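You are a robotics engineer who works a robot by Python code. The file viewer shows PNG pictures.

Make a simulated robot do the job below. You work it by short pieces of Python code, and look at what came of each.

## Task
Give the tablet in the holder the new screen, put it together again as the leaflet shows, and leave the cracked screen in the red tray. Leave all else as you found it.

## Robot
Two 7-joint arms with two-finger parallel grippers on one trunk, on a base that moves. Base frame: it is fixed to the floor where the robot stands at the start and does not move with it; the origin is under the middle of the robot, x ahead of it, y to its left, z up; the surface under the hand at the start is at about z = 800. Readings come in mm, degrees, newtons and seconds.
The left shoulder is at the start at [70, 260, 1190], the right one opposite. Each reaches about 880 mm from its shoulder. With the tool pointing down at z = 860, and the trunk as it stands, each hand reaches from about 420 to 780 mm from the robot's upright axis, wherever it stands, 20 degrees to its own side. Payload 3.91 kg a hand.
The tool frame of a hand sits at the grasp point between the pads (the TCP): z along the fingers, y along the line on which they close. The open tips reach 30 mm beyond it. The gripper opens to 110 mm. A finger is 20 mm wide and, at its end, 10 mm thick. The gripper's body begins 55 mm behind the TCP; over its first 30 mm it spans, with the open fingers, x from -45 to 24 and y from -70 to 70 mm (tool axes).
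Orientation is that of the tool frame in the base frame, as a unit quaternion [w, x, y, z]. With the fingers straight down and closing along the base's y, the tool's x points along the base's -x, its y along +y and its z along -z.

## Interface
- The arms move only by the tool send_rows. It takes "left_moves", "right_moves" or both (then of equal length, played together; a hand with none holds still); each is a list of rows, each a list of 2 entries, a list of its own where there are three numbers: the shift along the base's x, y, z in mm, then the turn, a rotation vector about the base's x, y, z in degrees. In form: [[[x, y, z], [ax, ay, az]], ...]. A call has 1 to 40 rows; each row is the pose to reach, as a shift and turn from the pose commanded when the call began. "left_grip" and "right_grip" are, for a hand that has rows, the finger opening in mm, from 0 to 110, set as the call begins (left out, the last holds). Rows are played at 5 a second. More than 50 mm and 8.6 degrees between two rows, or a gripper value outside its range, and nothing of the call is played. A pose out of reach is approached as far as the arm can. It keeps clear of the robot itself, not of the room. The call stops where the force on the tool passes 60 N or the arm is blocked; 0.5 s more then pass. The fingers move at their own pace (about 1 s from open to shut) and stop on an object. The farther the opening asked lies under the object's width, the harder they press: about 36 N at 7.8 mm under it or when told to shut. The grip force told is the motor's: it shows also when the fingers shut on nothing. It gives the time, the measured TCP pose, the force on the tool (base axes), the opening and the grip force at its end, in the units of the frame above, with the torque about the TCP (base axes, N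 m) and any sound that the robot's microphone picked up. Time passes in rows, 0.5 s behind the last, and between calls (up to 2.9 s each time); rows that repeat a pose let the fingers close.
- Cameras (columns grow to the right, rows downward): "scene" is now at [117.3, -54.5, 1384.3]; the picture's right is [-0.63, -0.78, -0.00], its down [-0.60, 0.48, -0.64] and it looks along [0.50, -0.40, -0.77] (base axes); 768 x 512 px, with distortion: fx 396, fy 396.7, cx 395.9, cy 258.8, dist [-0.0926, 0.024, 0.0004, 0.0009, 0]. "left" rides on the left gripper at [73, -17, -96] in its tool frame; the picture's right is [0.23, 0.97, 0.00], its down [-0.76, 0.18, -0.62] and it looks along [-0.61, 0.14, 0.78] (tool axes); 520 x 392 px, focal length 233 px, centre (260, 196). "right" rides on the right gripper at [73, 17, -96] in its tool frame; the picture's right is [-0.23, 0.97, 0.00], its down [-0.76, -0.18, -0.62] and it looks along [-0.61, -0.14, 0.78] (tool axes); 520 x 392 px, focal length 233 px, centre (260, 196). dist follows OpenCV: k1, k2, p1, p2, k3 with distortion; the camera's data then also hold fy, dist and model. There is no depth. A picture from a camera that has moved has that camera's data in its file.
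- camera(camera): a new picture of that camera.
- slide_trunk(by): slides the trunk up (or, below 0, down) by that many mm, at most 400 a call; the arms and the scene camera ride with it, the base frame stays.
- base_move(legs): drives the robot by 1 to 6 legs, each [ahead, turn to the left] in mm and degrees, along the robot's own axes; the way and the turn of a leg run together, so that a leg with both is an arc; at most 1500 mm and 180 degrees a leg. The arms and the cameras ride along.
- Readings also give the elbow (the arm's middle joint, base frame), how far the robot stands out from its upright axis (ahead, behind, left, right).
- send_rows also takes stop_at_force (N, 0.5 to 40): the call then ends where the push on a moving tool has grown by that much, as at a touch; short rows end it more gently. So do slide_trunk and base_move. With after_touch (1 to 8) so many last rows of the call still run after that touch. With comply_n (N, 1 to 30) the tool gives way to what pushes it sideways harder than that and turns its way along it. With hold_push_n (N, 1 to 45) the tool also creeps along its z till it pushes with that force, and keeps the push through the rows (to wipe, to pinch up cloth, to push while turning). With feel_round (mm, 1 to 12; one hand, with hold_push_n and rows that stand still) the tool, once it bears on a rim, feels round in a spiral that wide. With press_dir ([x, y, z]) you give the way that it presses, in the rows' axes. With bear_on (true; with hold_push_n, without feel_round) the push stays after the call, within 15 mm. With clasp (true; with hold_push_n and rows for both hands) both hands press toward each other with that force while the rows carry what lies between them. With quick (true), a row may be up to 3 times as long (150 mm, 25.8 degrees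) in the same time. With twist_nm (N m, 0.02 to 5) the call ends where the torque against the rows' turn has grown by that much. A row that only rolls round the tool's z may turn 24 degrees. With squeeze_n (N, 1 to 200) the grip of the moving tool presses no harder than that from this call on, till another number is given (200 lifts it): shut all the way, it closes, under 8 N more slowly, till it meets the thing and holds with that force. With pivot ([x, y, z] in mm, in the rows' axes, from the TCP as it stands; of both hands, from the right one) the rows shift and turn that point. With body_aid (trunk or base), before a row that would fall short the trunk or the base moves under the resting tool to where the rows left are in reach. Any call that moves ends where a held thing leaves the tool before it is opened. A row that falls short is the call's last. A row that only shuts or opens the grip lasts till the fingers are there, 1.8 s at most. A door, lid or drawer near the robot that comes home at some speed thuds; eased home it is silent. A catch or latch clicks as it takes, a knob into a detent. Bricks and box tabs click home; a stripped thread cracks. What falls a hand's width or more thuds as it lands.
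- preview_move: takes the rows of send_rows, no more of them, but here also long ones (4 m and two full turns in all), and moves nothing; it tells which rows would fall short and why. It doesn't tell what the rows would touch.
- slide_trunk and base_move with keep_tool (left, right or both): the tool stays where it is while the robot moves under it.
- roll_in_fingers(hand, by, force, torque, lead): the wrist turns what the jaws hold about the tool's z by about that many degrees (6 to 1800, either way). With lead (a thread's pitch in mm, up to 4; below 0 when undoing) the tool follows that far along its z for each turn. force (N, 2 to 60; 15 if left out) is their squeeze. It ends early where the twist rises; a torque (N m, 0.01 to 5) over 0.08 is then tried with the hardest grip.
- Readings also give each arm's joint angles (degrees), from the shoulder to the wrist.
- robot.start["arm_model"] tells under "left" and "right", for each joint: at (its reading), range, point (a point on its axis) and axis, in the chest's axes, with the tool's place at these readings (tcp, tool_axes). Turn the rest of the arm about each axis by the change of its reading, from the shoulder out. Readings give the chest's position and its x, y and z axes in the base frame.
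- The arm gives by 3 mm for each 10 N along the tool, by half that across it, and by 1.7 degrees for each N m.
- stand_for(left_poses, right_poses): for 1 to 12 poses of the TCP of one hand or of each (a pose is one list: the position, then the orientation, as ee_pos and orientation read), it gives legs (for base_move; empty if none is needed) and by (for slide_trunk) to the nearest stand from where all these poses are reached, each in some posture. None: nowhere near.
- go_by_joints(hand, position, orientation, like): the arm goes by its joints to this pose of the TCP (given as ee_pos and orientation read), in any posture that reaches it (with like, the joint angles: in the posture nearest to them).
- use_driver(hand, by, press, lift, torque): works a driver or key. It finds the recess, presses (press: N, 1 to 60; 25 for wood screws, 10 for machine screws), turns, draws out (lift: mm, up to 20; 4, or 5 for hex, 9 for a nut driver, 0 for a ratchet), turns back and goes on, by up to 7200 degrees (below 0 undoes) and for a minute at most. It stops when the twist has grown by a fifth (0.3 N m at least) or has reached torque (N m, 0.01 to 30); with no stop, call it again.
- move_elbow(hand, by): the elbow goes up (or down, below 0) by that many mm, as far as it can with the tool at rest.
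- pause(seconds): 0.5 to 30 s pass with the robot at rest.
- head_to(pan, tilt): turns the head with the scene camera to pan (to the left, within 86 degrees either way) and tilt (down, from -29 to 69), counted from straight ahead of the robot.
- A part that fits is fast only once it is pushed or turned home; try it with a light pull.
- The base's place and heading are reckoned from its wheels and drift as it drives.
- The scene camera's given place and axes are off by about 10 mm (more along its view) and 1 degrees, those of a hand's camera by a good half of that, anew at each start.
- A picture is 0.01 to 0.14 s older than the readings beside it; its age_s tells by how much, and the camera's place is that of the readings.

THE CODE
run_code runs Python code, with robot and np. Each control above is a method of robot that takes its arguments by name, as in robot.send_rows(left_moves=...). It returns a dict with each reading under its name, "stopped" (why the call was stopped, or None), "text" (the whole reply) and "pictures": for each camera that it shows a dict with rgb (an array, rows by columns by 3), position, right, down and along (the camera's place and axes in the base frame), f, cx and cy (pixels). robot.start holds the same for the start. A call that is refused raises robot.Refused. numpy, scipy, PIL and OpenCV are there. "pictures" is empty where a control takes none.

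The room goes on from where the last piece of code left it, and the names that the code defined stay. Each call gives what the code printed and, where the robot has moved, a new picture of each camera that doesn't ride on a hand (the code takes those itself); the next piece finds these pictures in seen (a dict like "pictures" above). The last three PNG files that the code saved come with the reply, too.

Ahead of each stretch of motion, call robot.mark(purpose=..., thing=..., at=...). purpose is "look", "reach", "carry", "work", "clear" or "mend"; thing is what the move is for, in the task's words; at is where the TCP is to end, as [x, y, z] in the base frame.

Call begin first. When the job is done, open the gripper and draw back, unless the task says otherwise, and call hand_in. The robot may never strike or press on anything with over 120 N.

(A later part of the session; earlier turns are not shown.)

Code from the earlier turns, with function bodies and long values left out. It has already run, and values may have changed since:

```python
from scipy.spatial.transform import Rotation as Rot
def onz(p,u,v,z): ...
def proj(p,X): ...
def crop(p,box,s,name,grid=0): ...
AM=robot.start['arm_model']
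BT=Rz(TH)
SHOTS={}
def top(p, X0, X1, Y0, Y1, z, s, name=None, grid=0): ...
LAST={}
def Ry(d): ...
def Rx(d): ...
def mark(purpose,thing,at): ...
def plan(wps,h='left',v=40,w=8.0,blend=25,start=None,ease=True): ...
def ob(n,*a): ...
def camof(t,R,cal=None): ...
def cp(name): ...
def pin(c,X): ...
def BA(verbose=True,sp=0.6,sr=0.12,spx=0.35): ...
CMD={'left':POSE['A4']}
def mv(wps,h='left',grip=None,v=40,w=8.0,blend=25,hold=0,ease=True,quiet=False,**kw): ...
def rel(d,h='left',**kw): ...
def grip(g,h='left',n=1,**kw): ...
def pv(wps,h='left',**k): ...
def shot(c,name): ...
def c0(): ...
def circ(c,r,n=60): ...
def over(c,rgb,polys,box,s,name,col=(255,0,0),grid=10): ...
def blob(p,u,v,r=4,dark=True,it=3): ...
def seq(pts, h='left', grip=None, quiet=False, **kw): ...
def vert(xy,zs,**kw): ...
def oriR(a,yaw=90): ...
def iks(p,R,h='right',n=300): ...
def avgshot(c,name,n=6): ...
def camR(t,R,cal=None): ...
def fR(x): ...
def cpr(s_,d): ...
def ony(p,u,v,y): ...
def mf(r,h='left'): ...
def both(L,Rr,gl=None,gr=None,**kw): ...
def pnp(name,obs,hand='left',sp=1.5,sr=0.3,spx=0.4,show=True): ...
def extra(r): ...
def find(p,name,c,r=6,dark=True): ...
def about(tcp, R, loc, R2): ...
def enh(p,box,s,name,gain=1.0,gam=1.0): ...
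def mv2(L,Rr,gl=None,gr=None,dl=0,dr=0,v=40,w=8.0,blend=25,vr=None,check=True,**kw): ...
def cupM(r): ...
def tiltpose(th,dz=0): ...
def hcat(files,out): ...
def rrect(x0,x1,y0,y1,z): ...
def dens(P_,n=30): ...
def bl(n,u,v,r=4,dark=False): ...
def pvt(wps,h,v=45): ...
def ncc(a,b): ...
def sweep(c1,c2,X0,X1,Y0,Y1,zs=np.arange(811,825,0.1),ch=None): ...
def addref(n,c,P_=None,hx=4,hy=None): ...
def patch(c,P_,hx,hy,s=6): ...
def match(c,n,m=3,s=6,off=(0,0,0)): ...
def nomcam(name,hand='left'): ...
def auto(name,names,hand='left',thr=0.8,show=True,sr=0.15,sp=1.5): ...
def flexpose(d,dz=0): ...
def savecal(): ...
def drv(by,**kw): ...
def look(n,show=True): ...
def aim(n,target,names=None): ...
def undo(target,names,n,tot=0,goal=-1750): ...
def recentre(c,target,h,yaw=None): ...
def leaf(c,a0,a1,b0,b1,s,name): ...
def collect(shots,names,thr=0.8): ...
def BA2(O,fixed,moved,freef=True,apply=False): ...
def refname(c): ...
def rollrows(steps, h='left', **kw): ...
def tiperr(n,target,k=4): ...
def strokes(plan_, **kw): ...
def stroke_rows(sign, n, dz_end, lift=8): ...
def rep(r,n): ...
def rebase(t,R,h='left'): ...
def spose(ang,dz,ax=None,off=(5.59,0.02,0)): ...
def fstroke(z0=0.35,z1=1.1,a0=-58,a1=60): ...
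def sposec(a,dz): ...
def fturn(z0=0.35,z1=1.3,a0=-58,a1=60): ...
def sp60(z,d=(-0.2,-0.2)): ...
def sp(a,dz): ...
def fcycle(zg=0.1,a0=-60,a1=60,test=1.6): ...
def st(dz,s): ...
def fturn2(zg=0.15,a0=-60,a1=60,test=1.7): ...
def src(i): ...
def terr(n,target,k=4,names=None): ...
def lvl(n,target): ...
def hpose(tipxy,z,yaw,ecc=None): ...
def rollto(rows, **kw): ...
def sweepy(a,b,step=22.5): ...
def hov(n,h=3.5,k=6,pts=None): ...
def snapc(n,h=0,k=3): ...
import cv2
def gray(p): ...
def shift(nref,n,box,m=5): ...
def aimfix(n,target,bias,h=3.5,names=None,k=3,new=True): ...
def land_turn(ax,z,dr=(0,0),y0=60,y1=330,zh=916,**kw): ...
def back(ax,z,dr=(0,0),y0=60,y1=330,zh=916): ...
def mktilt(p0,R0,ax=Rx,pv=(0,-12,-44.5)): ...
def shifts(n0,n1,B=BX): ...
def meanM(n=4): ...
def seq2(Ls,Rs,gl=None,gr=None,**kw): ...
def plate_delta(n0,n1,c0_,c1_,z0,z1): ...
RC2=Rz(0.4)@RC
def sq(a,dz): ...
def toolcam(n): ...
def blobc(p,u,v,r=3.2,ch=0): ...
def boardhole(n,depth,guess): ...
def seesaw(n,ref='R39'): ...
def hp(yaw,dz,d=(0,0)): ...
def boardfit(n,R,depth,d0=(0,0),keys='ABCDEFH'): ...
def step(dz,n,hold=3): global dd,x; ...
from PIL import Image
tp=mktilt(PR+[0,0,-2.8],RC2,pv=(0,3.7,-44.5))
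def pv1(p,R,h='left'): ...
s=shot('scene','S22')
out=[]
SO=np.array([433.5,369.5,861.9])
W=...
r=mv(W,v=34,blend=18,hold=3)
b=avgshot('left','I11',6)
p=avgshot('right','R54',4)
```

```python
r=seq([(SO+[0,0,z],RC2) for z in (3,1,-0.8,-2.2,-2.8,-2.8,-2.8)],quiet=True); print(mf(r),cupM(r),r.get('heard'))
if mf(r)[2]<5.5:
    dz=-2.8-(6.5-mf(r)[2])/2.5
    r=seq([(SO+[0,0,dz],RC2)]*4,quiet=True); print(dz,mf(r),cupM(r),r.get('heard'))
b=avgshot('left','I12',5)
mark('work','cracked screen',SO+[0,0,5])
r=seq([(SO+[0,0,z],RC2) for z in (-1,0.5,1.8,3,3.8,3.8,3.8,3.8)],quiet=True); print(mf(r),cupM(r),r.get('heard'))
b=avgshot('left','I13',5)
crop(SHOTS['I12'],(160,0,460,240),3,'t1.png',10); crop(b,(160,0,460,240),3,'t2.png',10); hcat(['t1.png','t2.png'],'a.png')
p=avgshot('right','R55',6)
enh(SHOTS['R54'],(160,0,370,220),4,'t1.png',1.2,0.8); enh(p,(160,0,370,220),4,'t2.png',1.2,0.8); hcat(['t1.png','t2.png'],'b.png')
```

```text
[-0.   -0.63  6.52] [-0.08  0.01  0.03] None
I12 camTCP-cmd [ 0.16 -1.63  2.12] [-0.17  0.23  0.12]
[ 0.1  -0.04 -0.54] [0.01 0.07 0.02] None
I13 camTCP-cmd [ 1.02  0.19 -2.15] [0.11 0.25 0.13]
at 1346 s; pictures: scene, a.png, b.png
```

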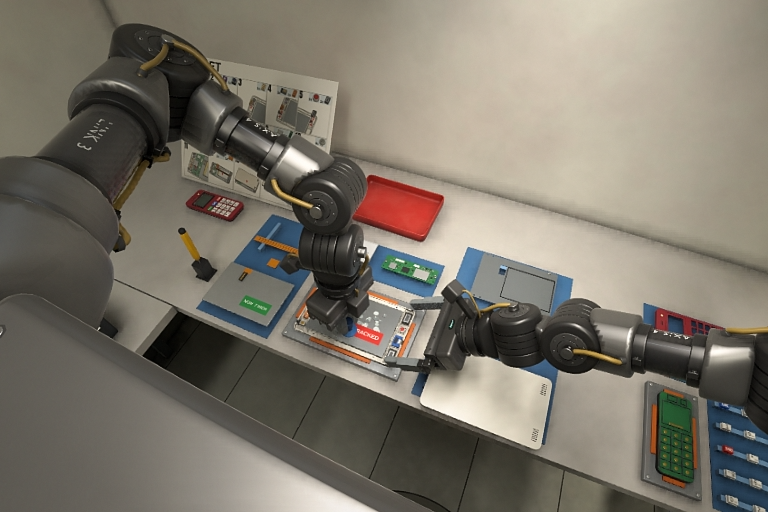

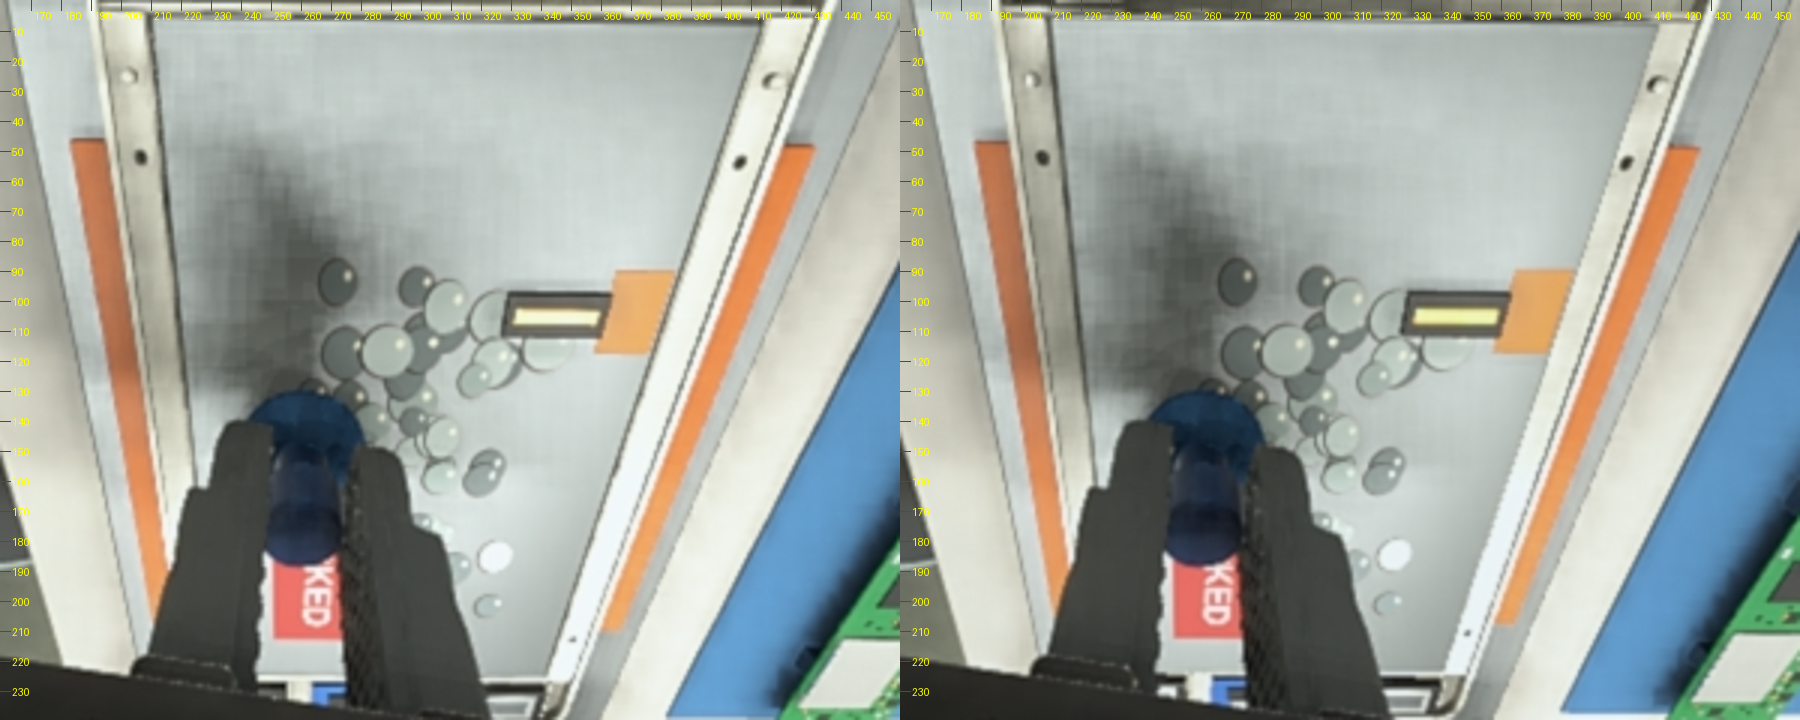

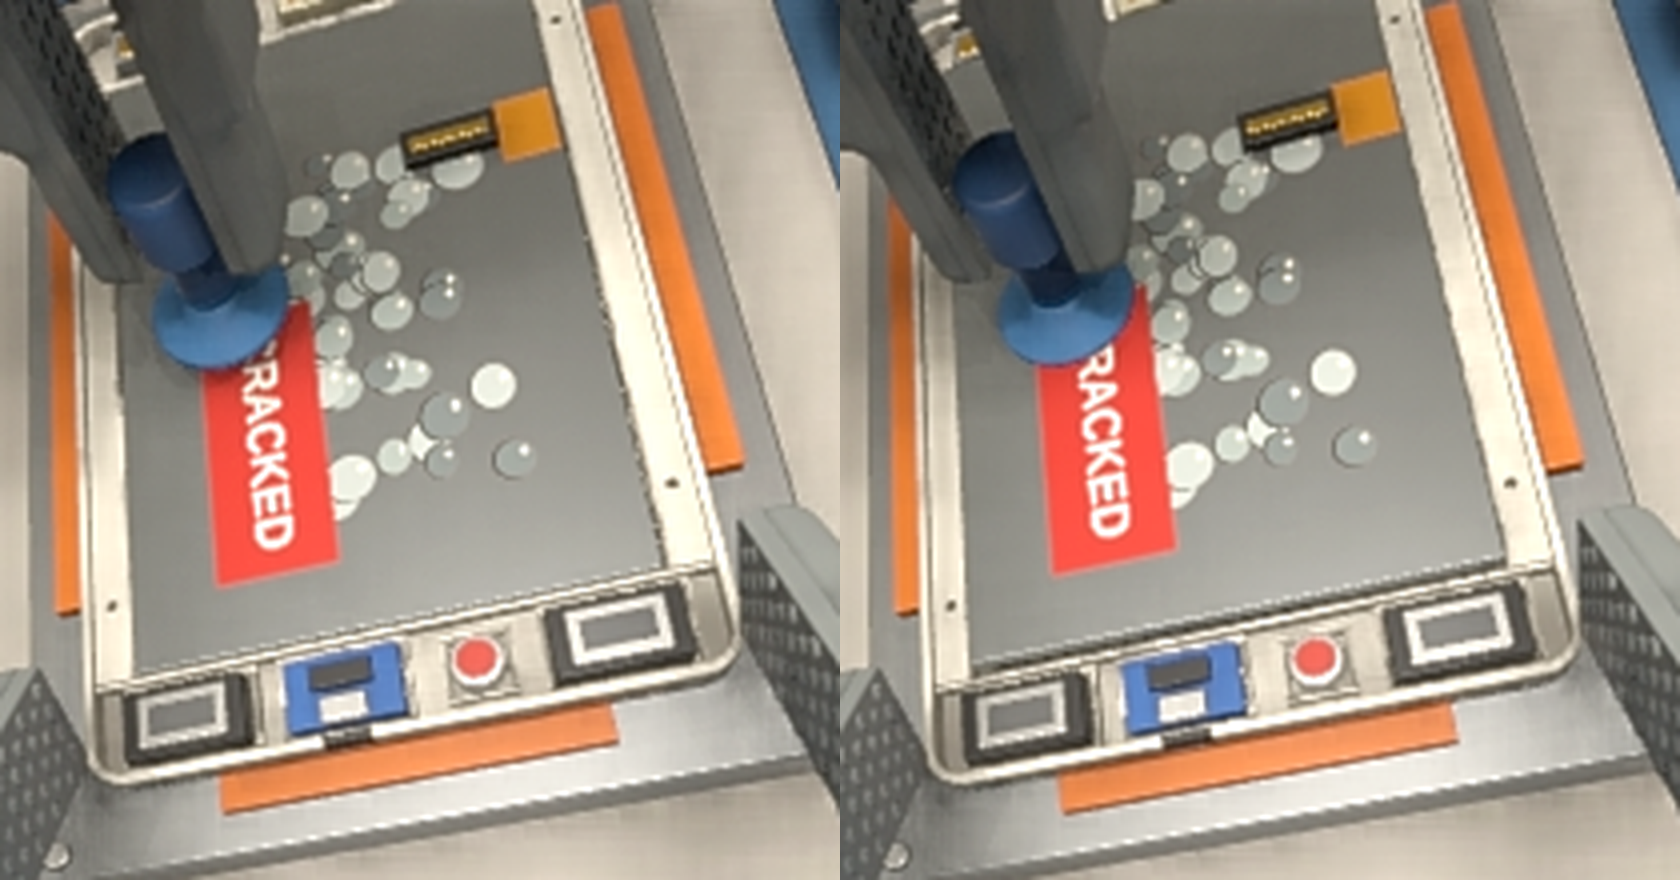

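```python
s=SHOTS['S22']; print(onz(s,322,217,800),onz(s,181,178,800),onz(SHOTS['S21'],355,172,800))
TRp=np.array([745.0,424.0,852.0])
W=[(SO+[0,0,12],RC2),(SO+[4,2,30],RC2),((600,405,900),RC2),(TRp+[-10,0,45],RC2),(TRp+[0,0,30],RC2)]
t=pvt(W,'left'); print(t)
if 'every row' in t:
    mark('carry','cracked screen',TRp)
    r=mv(W,v=30,blend=14,hold=2)
    b=avgshot('left','I14',4); Image.fromarray(b['rgb']).resize((1560,1176),Image.LANCZOS).save('a.png')
    p=avgshot('right','R56',10); enh(p,(100,0,430,260),4,'b.png',1.2,0.8)
```

```text
[690.09 571.82 800.  ] [672.84 999.05 800.  ] [868.41 572.93 800.  ]
left hand would fall short: row 8 (row 8: joint 3 at its end (1 is at the shoulder); short by 12.0 mm and 0.0 degrees; another posture of the arm reaches the last pose; with body_aid the robot looks for a place from which the rows are in reach)
at 1346 s; pictures: scene
```

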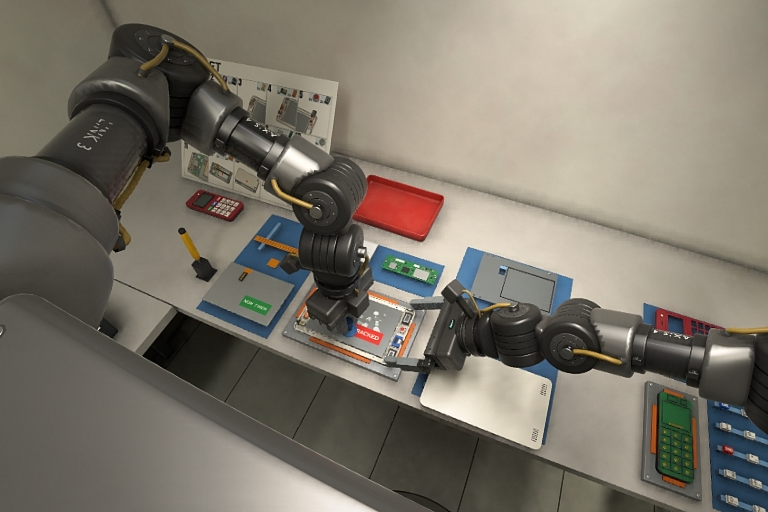

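```python
print(AM['left']['range'], LAST['left_joint angles'], LAST.get('trunk travel'), LAST['left_elbow'] if 'left_elbow' in LAST else '')
print([k for k in LAST.keys()])
def pvt2(wps,h='left',v=30,blend=14):
    rows=plan(wps,h,v,8.0,blend,CMD[h],False); print(len(rows),end=' ')
    return robot.preview_move(**{h+'_moves':rows})['text']
for X in (725,735,740,745,750):
  for Y in (424,):
    T_=np.array([X,Y,850.])
    W=[(SO+[0,0,12],RC2),(SO+[4,2,30],RC2),((600,405,895),RC2),(T_+[-10,0,40],RC2),(T_+[0,0,28],RC2),(T_,RC2)]
    print(X,Y,pvt2(W)[:260])
```

```text
[[-66.0, 170.0], [-23.0, 147.0], [-147.0, 147.0], [2.0, 144.0], [-84.0, 84.0], [-115.0, 115.0], [-172.0, 172.0]] [86.7, 35.8, -123.7, 118.3, -59.0, -18.3, 68.2] None [643.2, -315.6, 1252.9]
['left_ee_pos', 'left_orientation', 'left_grip_width', 'right_ee_pos', 'right_orientation', 'right_grip_width', 'stopped', 'text', 'clock', 'left_ft_force', 'left_ft_torque', 'left_gripper_force', 'left_joint angles', 'left_elbow', 'right_ft_force', 'right_ft_torque', 'right_gripper_force', 'right_joint angles', 'right_elbow', "left joints allow a turn about the tool's z of", 'trunk travel left (down, up)', 'robot x, y, heading', 'stands out', 'chest position', 'chest axes', 'head pan, tilt', 'left_mean force', 'right_mean force', "right joints allow a turn about the tool's z of", 'heard', 'turned', 'stopped in row 6 (left hand)', 'stopped in row 5 (left hand)']
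12 725 424 every row is in reach
12 735 424 left hand would fall short: row 12 (row 12: joint 3 at its end (1 is at the shoulder); short by 30.0 mm and 0.0 degrees; another posture of the arm reaches the last pose; with body_aid the robot looks for a place from which the rows are in reach)
13 740 424 left hand would fall short: row 12, 13 (row 12: joint 3 at its end (1 is at the shoulder); short by 9.0 mm and 0.0 degrees; another posture of the arm reaches the last pose; with body_aid the robot looks for a place from which the rows are in reach)
13 745 424 left hand would fall short: row 12, 13 (row 12: joint 3 at its end (1 is at the shoulder); short by 13.0 mm and 0.0 degrees; another posture of the arm reaches the last pose; with body_aid the robot looks for a place from which the rows are in reach)
13 750 424 left hand would fall short: row 12, 13 (row 12: joint 3 at its end (1 is at the shoulder); short by 18.0 mm and 0.0 degrees; another posture of the arm reaches the last pose; with body_aid the robot looks for a place from which the rows are in reach)
at 1346 s; pictures: scene
```

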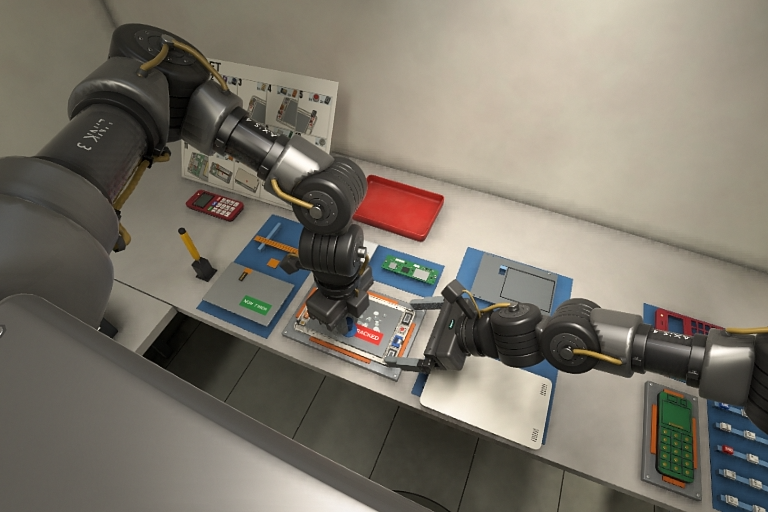

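```python
def cuppose(C,ry,rx=0,dz=0,R0=RC2):
    Q=Rot.from_rotvec(np.radians([rx,ry,0])).as_matrix()
    return (np.array(C,float)+Q@np.array([0,0,45.5])+[0,0,dz],Q@R0)
for ry in (-4,-6):
  for rx in (-13.5,13.5):
    C=np.array([747,424,806.])
    W=[(SO+[0,0,12],RC2),(SO+[4,2,30],RC2),((600,405,897),Ry(ry/2)@RC2),cuppose(C+[-10,0,42],ry),cuppose(C+[0,0,28],ry),cuppose(C+[0,0,-2],ry),cuppose(C,ry,rx),cuppose(C,ry,rx,30)]
    print(ry,rx,pvt2(W,v=22)[:260])
```

```text
20 -4 -13.5 every row is in reach
20 -4 13.5 left hand would fall short: row 18, 19, 20 (row 18: joint 3 at its end (1 is at the shoulder); short by 5.0 mm and 8.0 degrees; another posture of the arm reaches the last pose; with body_aid the robot looks for a place from which the rows are in reach)
20 -6 -13.5 every row is in reach
20 -6 13.5 left hand would fall short: row 19 (row 19: joint 3 at its end (1 is at the shoulder); short by 4.0 mm and 3.0 degrees; another posture of the arm reaches the last pose; with body_aid the robot looks for a place from which the rows are in reach)
at 1346 s; pictures: scene
```

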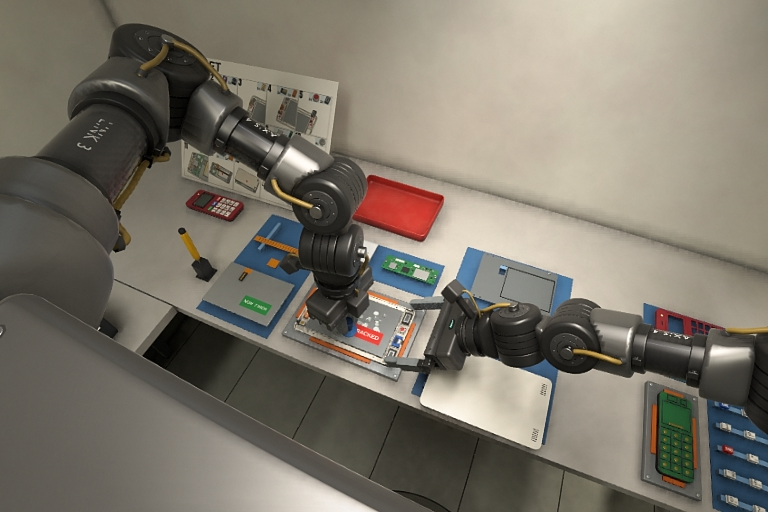

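```python
for ry,ry2,rx in ((-5,-10,10),(-5,-11,8),(-5,-13,6),(-5,-14,0)):
    C=np.array([747,424,806.])
    W=[(SO+[0,0,12],RC2),(SO+[4,2,30],RC2),((600,405,897),Ry(ry/2)@RC2),cuppose(C+[-10,0,42],ry),cuppose(C+[0,0,28],ry),cuppose(C+[0,0,-3],ry),cuppose(C+[0,0,-3],ry2*1.15,rx*1.15),cuppose(C,ry2,rx,30)]
    print(ry,ry2,rx,pvt2(W,v=15)[:260])
```

```text
29 -5 -10 10 every row is in reach
29 -5 -11 8 every row is in reach
29 -5 -13 6 every row is in reach
29 -5 -14 0 every row is in reach
at 1346 s; pictures: scene
```

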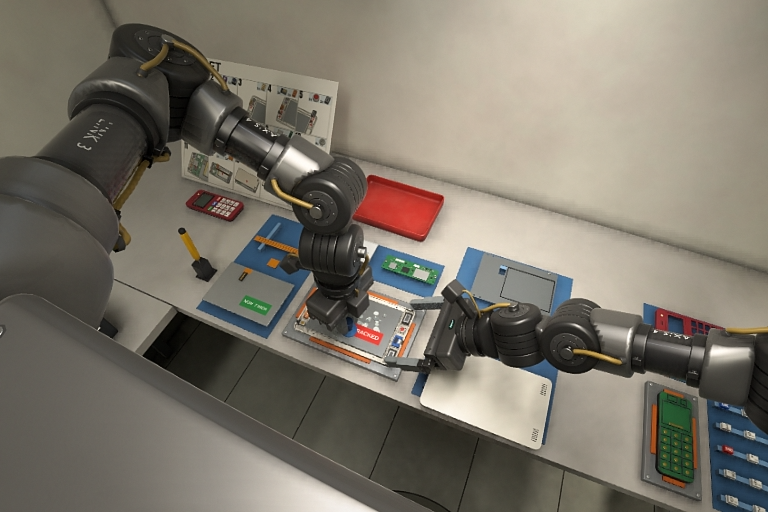

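```python
CT=np.array([747,424,806.])
W=[(SO+[0,0,12],RC2),(SO+[4,2,30],RC2),((600,405,897),Ry(-2.5)@RC2),cuppose(CT+[-10,0,42],-5),cuppose(CT+[0,0,28],-5)]
mark('carry','cracked screen',cuppose(CT,-5)[0])
r=mv(W,v=28,blend=14,hold=2)
b=avgshot('left','I14',4); Image.fromarray(b['rgb']).resize((1560,1176),Image.LANCZOS).save('a.png')
p=avgshot('right','R56',10); enh(p,(100,0,430,260),4,'b.png',1.2,0.8)
```

```text
t=1349.6 left T=[743.74 423.68 878.6 ] yaw=257.4 z=[0.087, -0.002, -0.996] F=[-0.61  0.02 -1.6 ] M=[0.0, 0.01, 0.01] w=16.4 gf=36.0 q=[82.6, 10.4, -133.6, 26.7, -53.4, 32.1, 21.8] stop=None
   left joints allow a turn about the tool's z of: [210.0, -150.0]
   meas-cmd [ 0.7  -0.32 -0.73] [-0.12 -0.01 -0.08]
I14 camTCP-cmd [-0.46 -0.55 -1.31] [-0.22  0.02 -0.14]
at 1350 s; pictures: scene, a.png, b.png
```

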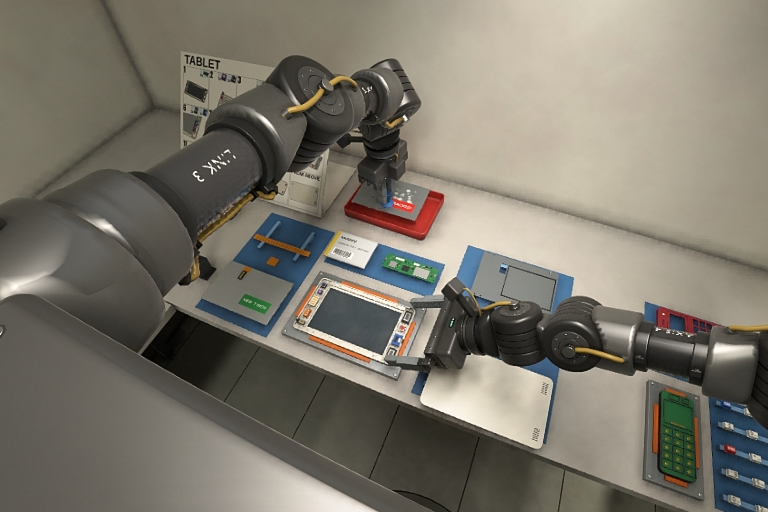

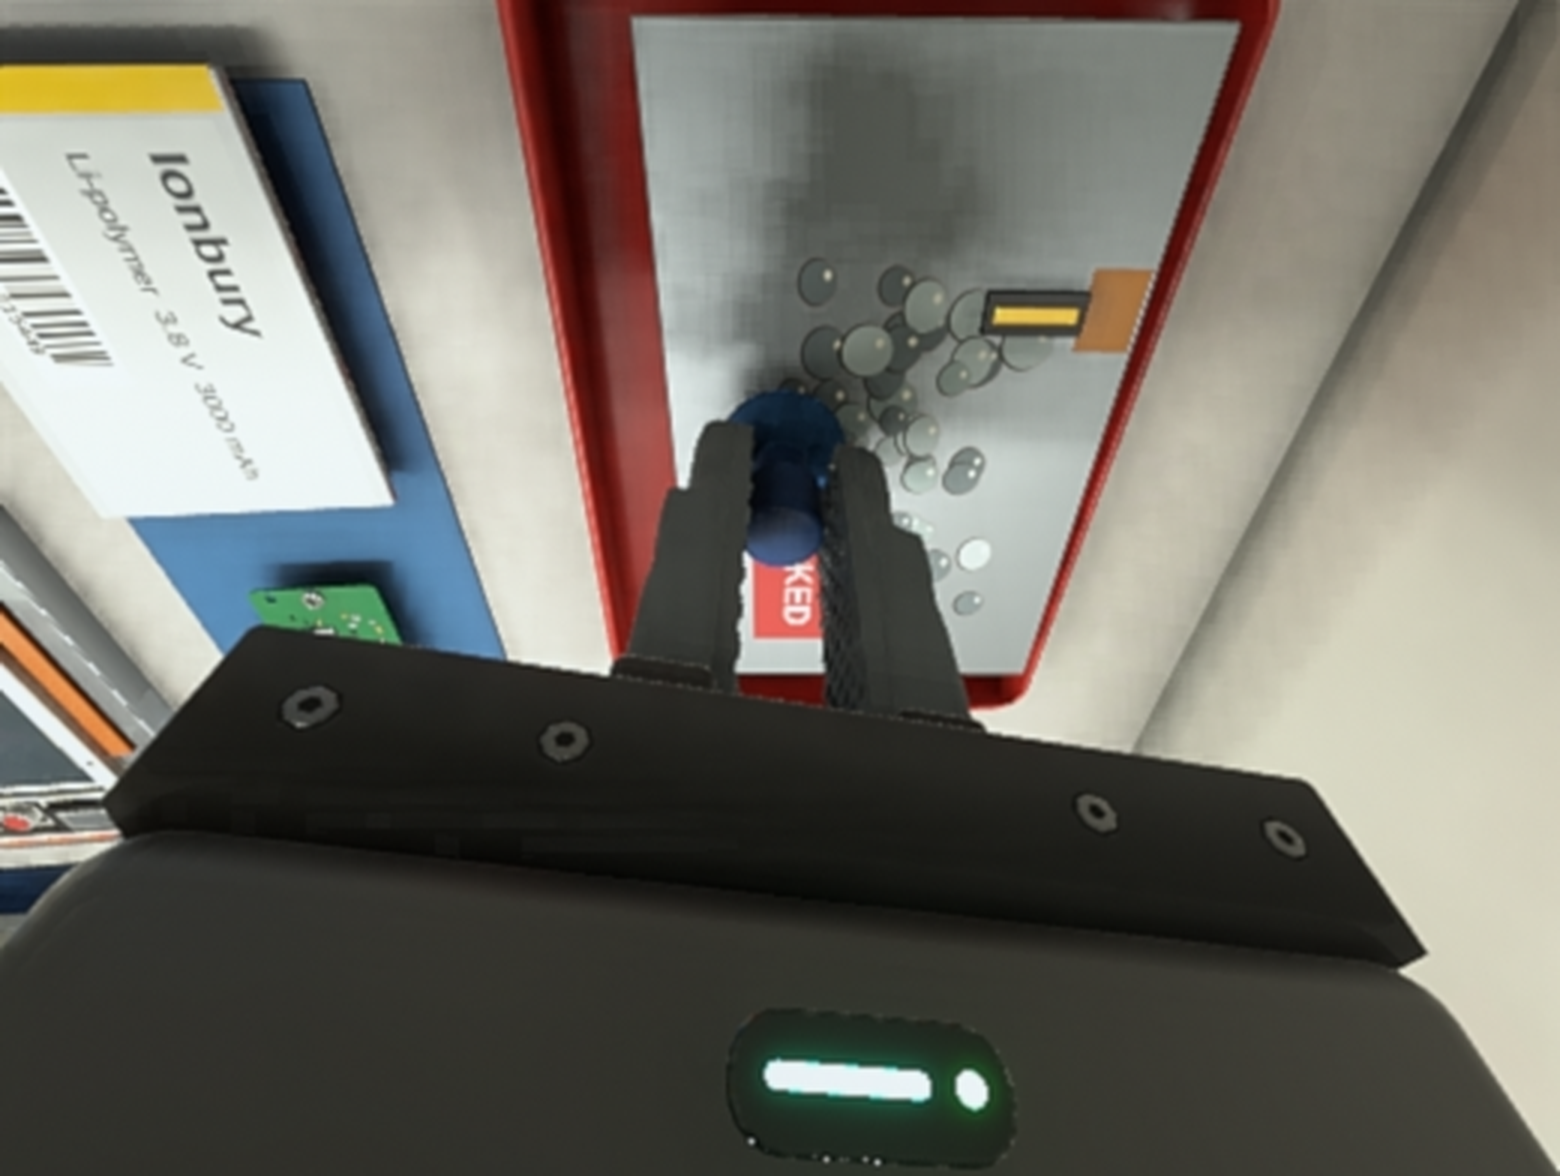

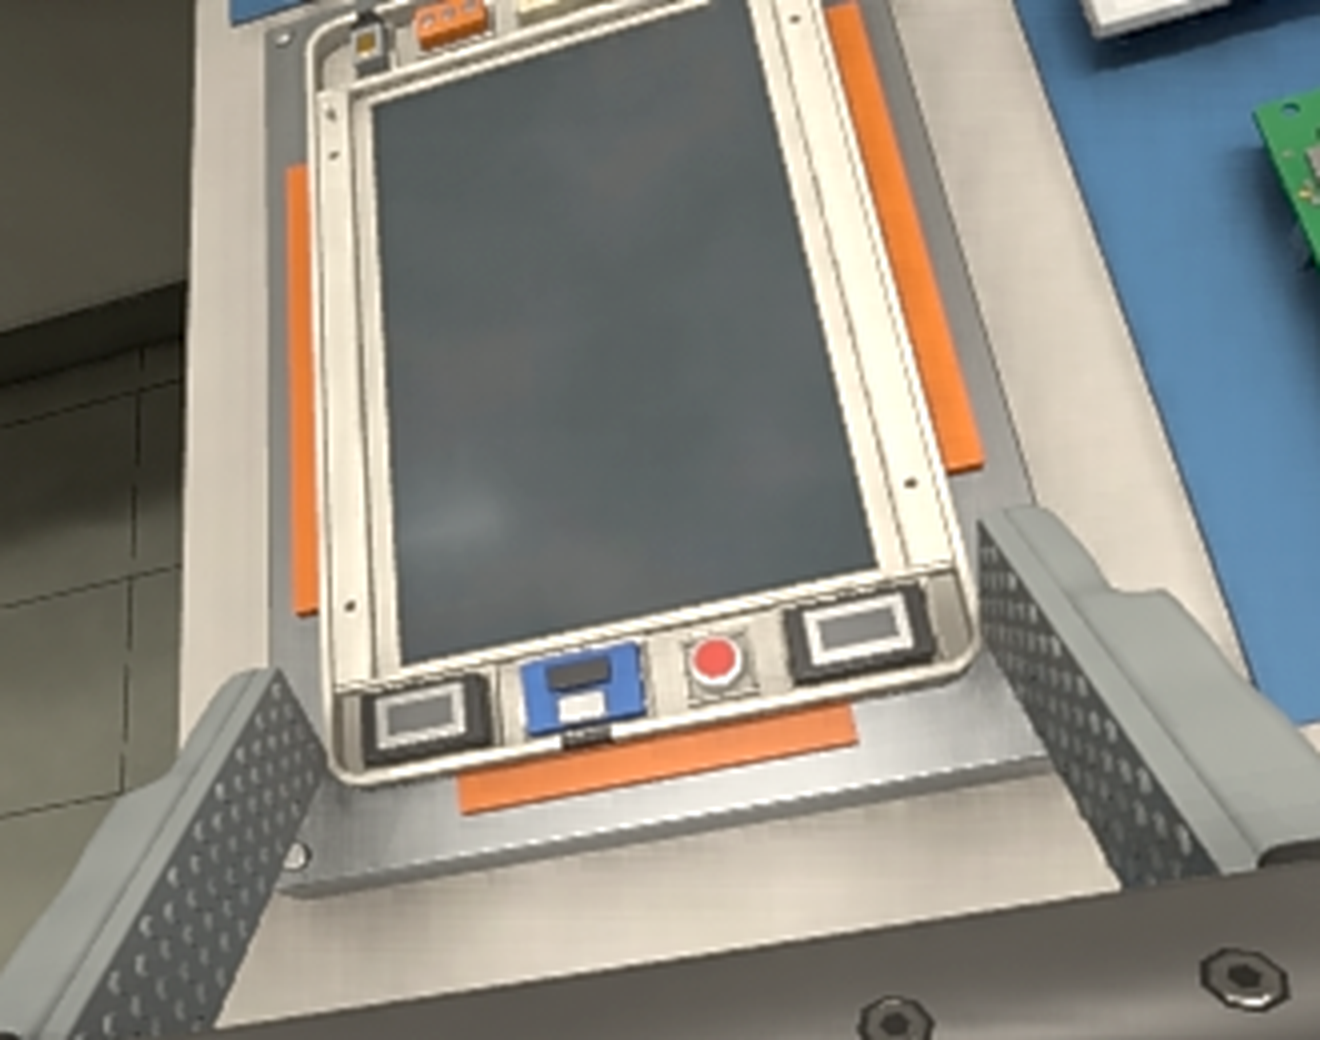

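```python
c=nomcam('I14')
for z in (818,822):
    print(z,[np.round(onz(c,u/3,v/3,z)[:2],1).tolist() for u,v in ((505,20),(610,640),(1275,20),(1030,690),(985,708))])
print('floor near',[np.round(onz(c,u/3,v/3,802)[:2],1).tolist() for u,v in ((565,100),(612,440))])
print('screen',[np.round(onz(c,u/3,v/3,z)[:2],1).tolist() for u,v,z in ((632,17,831.5),(1240,22,839),(1022,673,839))])
```

```text
818 [[698.8, 500.4], [694.1, 349.5], [842.3, 500.0], [837.6, 312.7], [822.6, 304.5]]
822 [[699.7, 500.4], [695.0, 353.3], [839.6, 500.0], [835.1, 317.4], [820.5, 309.3]]
floor near [[704.4, 487.4], [702.3, 409.9]]
screen [[722.2, 500.8], [822.3, 499.9], [819.8, 345.1]]
at 1350 s; pictures: none, as the robot has not moved
```

```python
CT=np.array([744,420,806.])
r=seq([cuppose(CT+d,-5) for d in ([2,3,25],[1,1.5,19],[0,0,13],[0,0,8],[0,0,4.5],[0,0,2],[0,0,0],[0,0,-1.5],[0,0,-2.5],[0,0,-2.5],[0,0,-2.5])]); print(mf(r),cupM(r),r.get('heard'))
b=avgshot('left','I15',3); crop(b,(140,0,460,240),4,'a.png',10)
```

```text
t=1352.0 left T=[739.7 419.8 853.8] yaw=257.4 z=[0.089, -0.003, -0.996] F=[-0.88 -1.86  8.6 ] M=[-0.01, 0.12, -0.04] w=16.4 gf=35.7 q=[78.8, 7.9, -137.7, 21.4, -49.5, 35.9, 23.9] stop=None
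   left joints allow a turn about the tool's z of: [200.0, -150.0]
   meas-cmd [-0.34 -0.2   4.97] [-0.14 -0.12 -0.08]
[-0.07 -0.82  7.37] [ 0.08  0.12 -0.03] None
I15 camTCP-cmd [ 0.54 -0.87  3.4 ] [-0.3  -0.05 -0.18]
at 1352 s; pictures: scene, a.png
```

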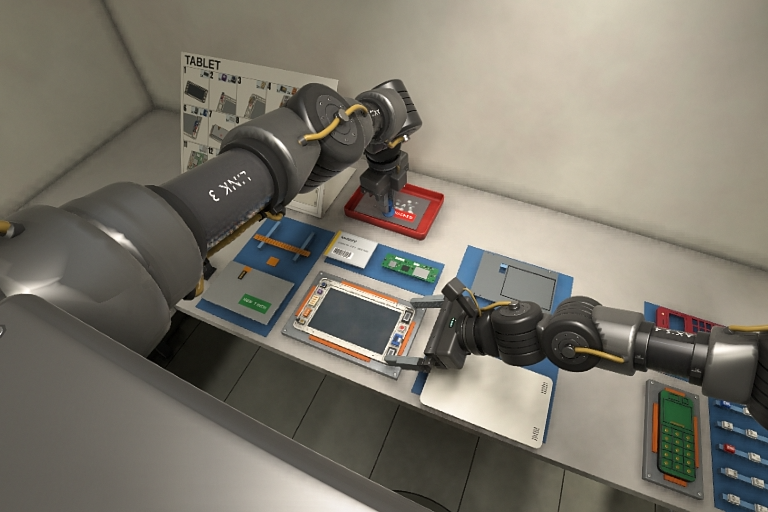

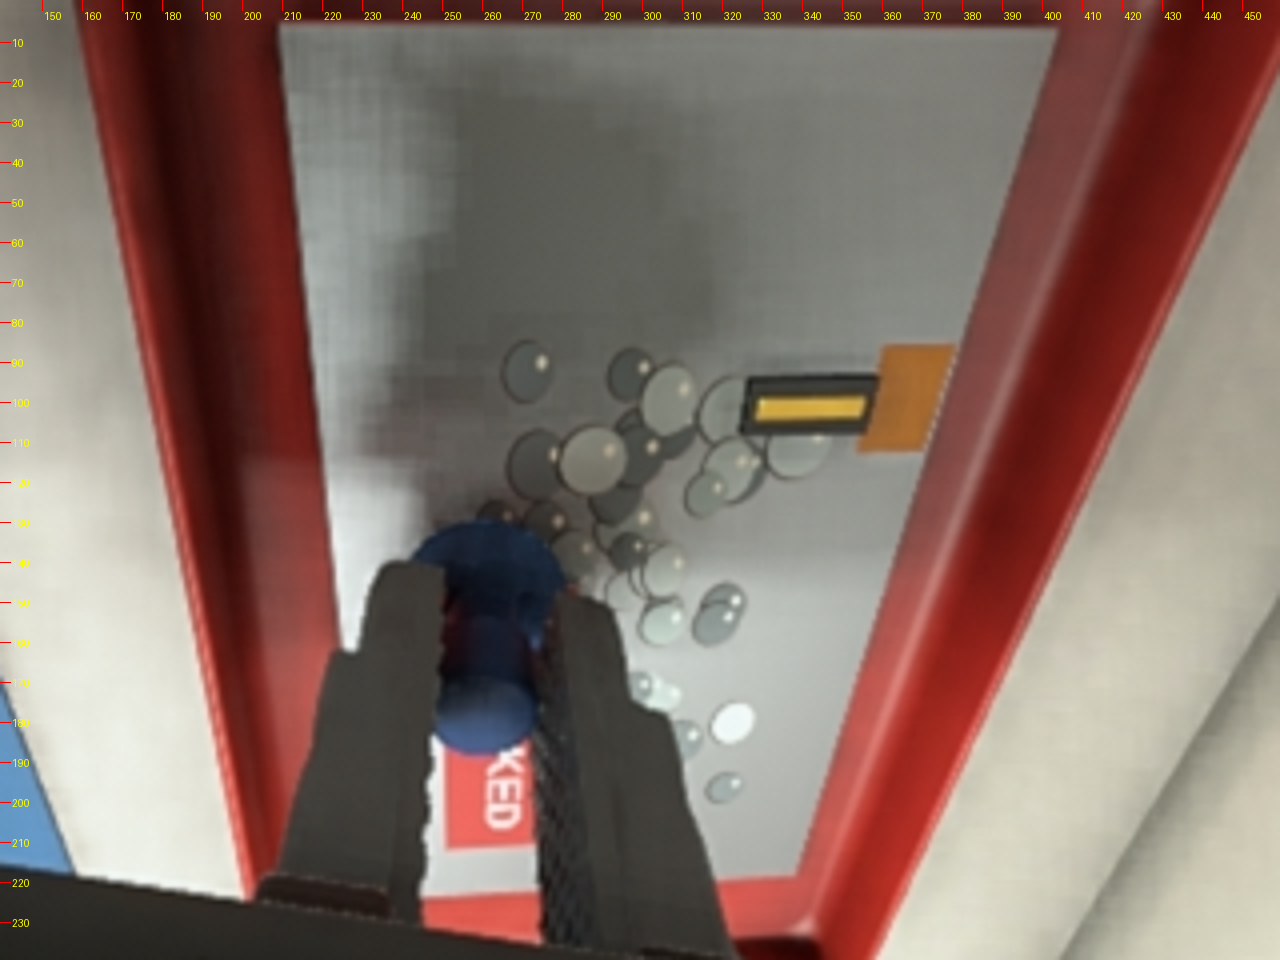

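```python
mark('work','suction cup',cuppose(CT,-10.5,10.5)[0])
r=seq([cuppose(CT+[0,0,dz],ry,rx) for ry,rx,dz in ((-5.7,1.5,-2.5),(-6.7,3.5,-2.5),(-7.8,5.5,-2.5),(-8.8,7.3,-2.4),(-9.7,9,-2.2),(-10.5,10.5,-2),(-10.5,10.5,-2),(-10.5,10.5,-2))]); print(mf(r),cupM(r),r.get('heard'))
b=avgshot('left','I16',3)
mark('clear','cracked screen',cuppose(CT,-10.5,10.5,40)[0])
r=seq([cuppose(CT+[0,0,dz],-10.5,10.5) for dz in (0,2,3.5,3.5,3.5)],quiet=True); print(mf(r),cupM(r),r.get('heard'))
b=avgshot('left','I17',3)
crop(SHOTS['I16'],(150,0,450,240),3,'t1.png',10); crop(b,(150,0,450,240),3,'t2.png',10); hcat(['t1.png','t2.png'],'a.png')
```

```text
t=1353.7 left T=[736.38 410.87 853.8 ] yaw=258.3 z=[0.183, 0.182, -0.966] F=[-1.41  0.59 10.6 ] M=[-0.03, 0.09, -0.01] w=16.4 gf=36.0 q=[81.4, 10.2, -128.1, 36.1, -55.7, 10.3, 26.6] stop=None
   left joints allow a turn about the tool's z of: [210.0, -360.0]
   meas-cmd [ 0.63 -0.88  5.82] [ 0.07 -0.08  0.03]
[-1.1   0.91 11.74] [-0.14  0.11 -0.03] None
I16 camTCP-cmd [ 1.56 -1.27  4.5 ] [0.06 0.   0.05]
[ 1.02 -0.52  2.4 ] [-0.03 -0.03  0.04] None
I17 camTCP-cmd [ 1.96 -1.63 -0.41] [ 0.03 -0.18  0.08]
at 1355 s; pictures: scene, a.png
```

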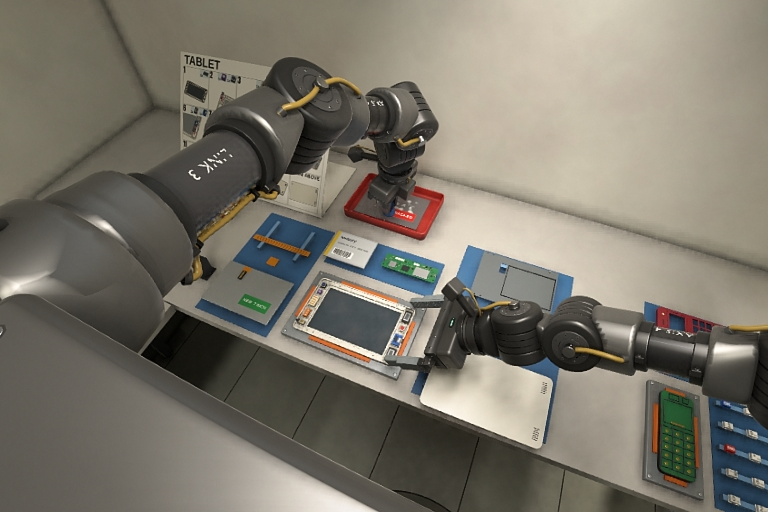

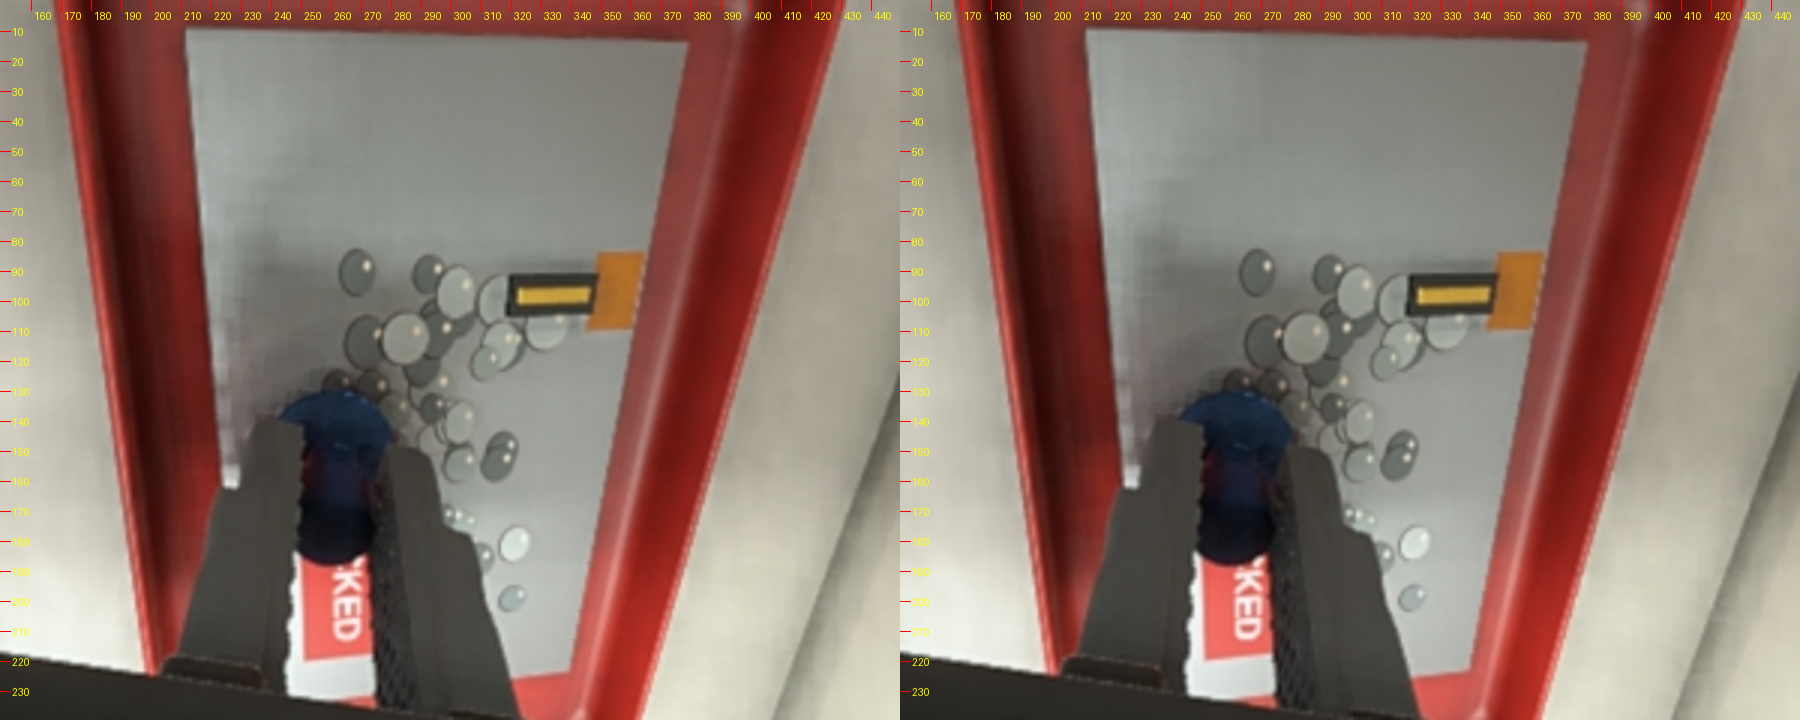

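```python
SN=np.array([434.2,594.0,860.3])
r=seq([cuppose(CT+[0,0,dz],-10.5,10.5) for dz in (6,11,18)],quiet=True); print(BT.T@np.array(r['left_ft_force']))
mark('reach','new screen',SN)
W=[cuppose(CT+[-10,0,48],-10,8),((620,455,905),Ry(-5)@Rx(3)@RC2),((465,575,895),RC2),(SN+[0,0,18],RC2),(SN+[0,0,6],RC2)]
t=pvt2(W); print(t)
r=mv(W,v=34,blend=14,hold=3)
b=avgshot('left','I18',6); Image.fromarray(b['rgb']).resize((1560,1176),Image.LANCZOS).save('a.png')
```

```text
[-0.22 -0.06 -0.1 ]
14 every row is in reach
t=1359.8 left T=[433.78 594.93 867.  ] yaw=257.6 z=[0.002, -0.002, -1.0] F=[ 0.88 -0.18 -0.1 ] M=[0.0, 0.0, -0.01] w=16.4 gf=35.4 q=[86.1, 68.9, -119.4, 107.0, -58.3, -10.6, 25.4] stop=None
   left joints allow a turn about the tool's z of: [200.0, -150.0]
   meas-cmd [-0.42  0.93  0.7 ] [-0.14 -0.09  0.15]
I18 camTCP-cmd [ 0.84 -0.28 -2.07] [-0.1  -0.14  0.13]
at 1360 s; pictures: scene, a.png
```

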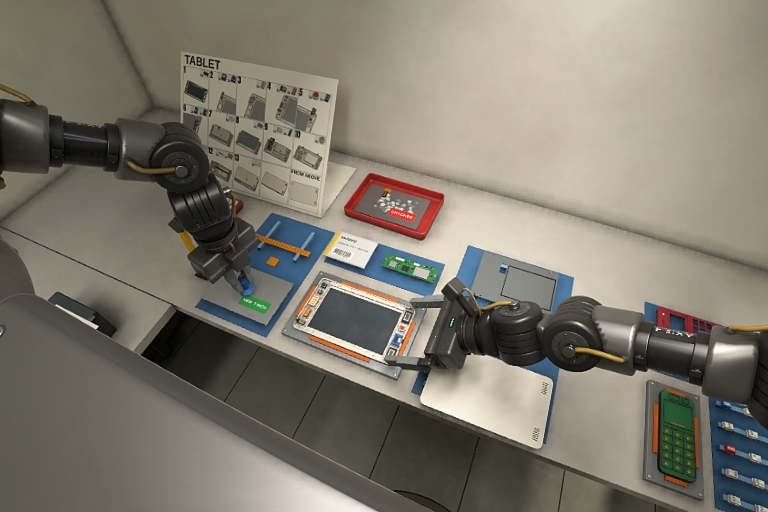

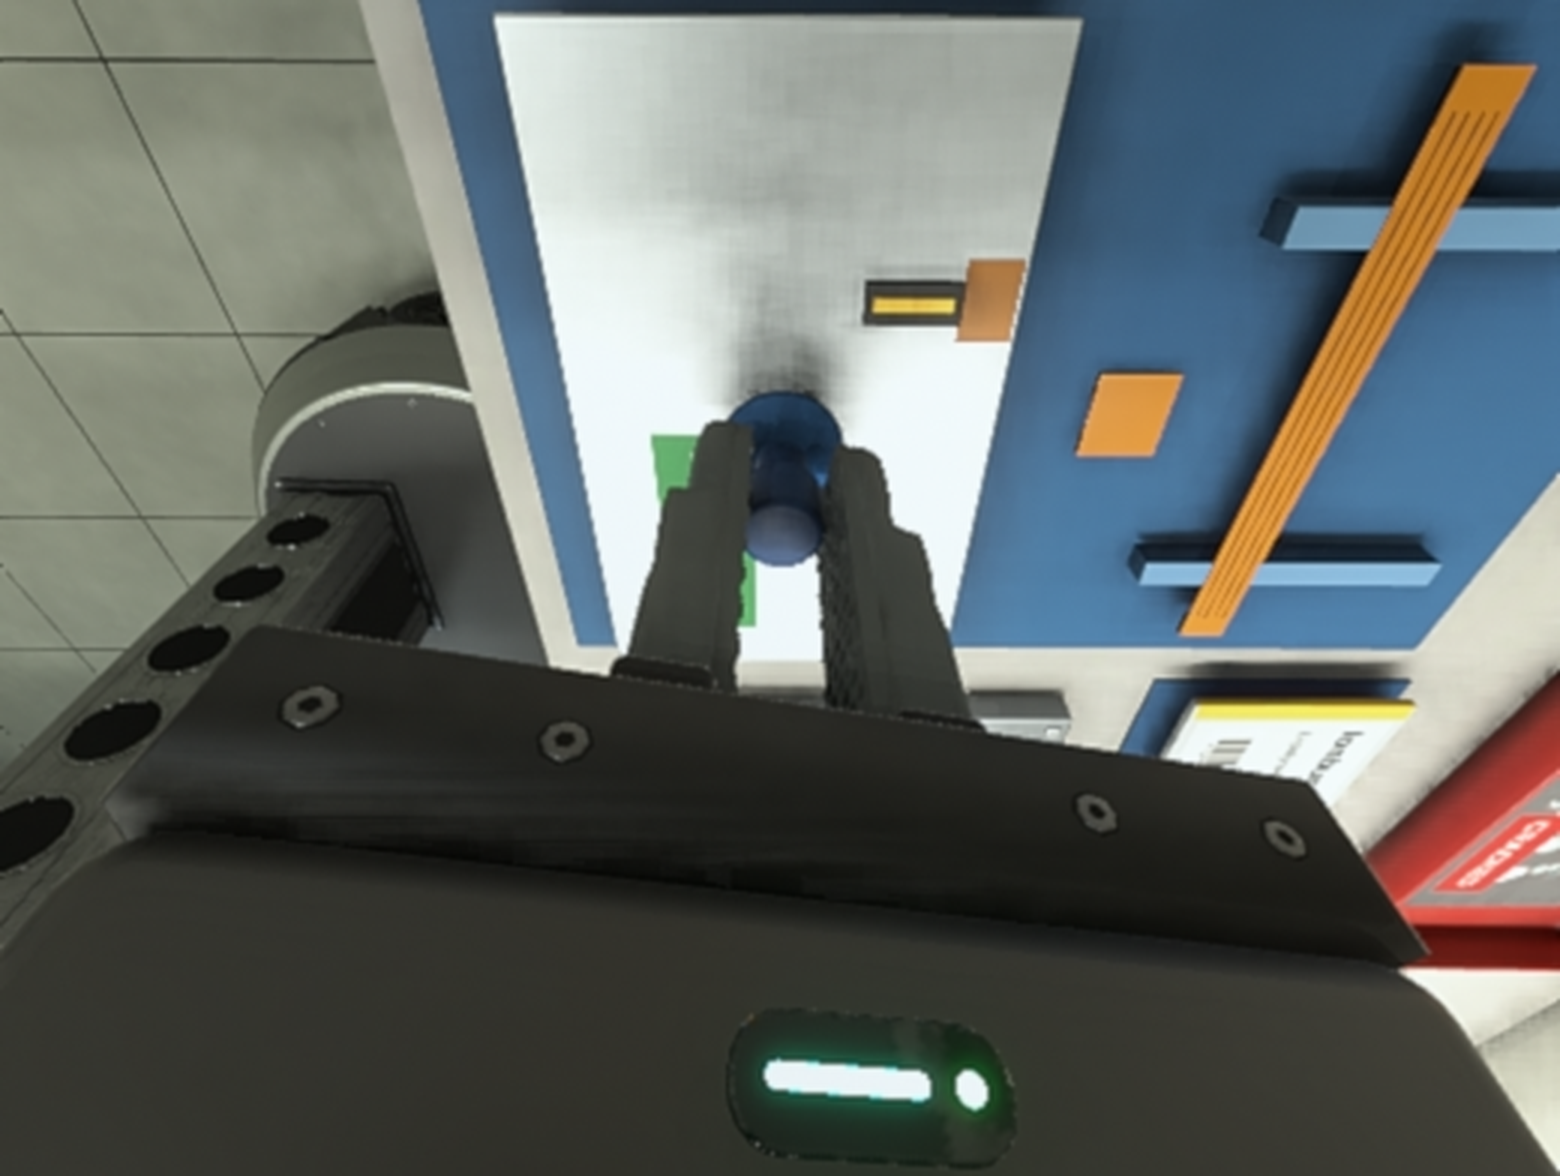

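```python
r=seq([(SN+[0,0,z],RC2) for z in (3.5,1,-0.8,-2.2,-2.8,-2.8,-2.8)],quiet=True); print(mf(r),cupM(r),r.get('heard'))
if mf(r)[2]<5.5:
    dz=-2.8-(6.5-mf(r)[2])/2.5
    r=seq([(SN+[0,0,dz],RC2)]*4,quiet=True); print(dz,mf(r),cupM(r),r.get('heard'))
b=avgshot('left','I19',8)
def edgefit(img,p0,p1,w=3.0,n=30,ch=None,sign=0):
    # sub-pixel edge points between p0 and p1 (pixels), strongest gradient across
    im=img.astype('f4'); g=im.mean(2) if ch is None else im@np.array(ch,'f4')
    p0=np.array(p0,float); p1=np.array(p1,float); d=(p1-p0)/np.linalg.norm(p1-p0); nn=np.array([-d[1],d[0]])
    ss=np.arange(-w,w+0.01,0.1); out=[]
    for t in np.linspace(0,1,n):
        c=p0+t*(p1-p0); prof=np.zeros(len(ss))
        for k in (-1.5,-0.5,0.5,1.5):
            q=c+k*d+ss[:,None]*nn
            prof+=cv2.remap(g,q[:,0].astype('f4')[None],q[:,1].astype('f4')[None],cv2.INTER_CUBIC)[0]
        gr=np.gradient(cv2.GaussianBlur(prof[None],(0,0),3)[0]); gr=np.abs(gr) if sign==0 else np.maximum(sign*gr,0)
        i=gr.argmax(); m=(np.abs(np.arange(len(ss))-i)<=12)&(gr>0.4*gr[i])
        out.append(c+(ss[m]*gr[m]).sum()/gr[m].sum()*nn)
    return np.array(out)
crop(b,(140,0,380,240),5,'a.png',10); crop(SHOTS['I12'],(180,0,440,240),5,'b.png',10)
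```

```text
[-0.68  0.83  8.56] [-0.04  0.05  0.01] None
I19 camTCP-cmd [ 0.58 -0.76  1.74] [-0.03 -0.1   0.07]
at 1361 s; pictures: scene, a.png, b.png
```

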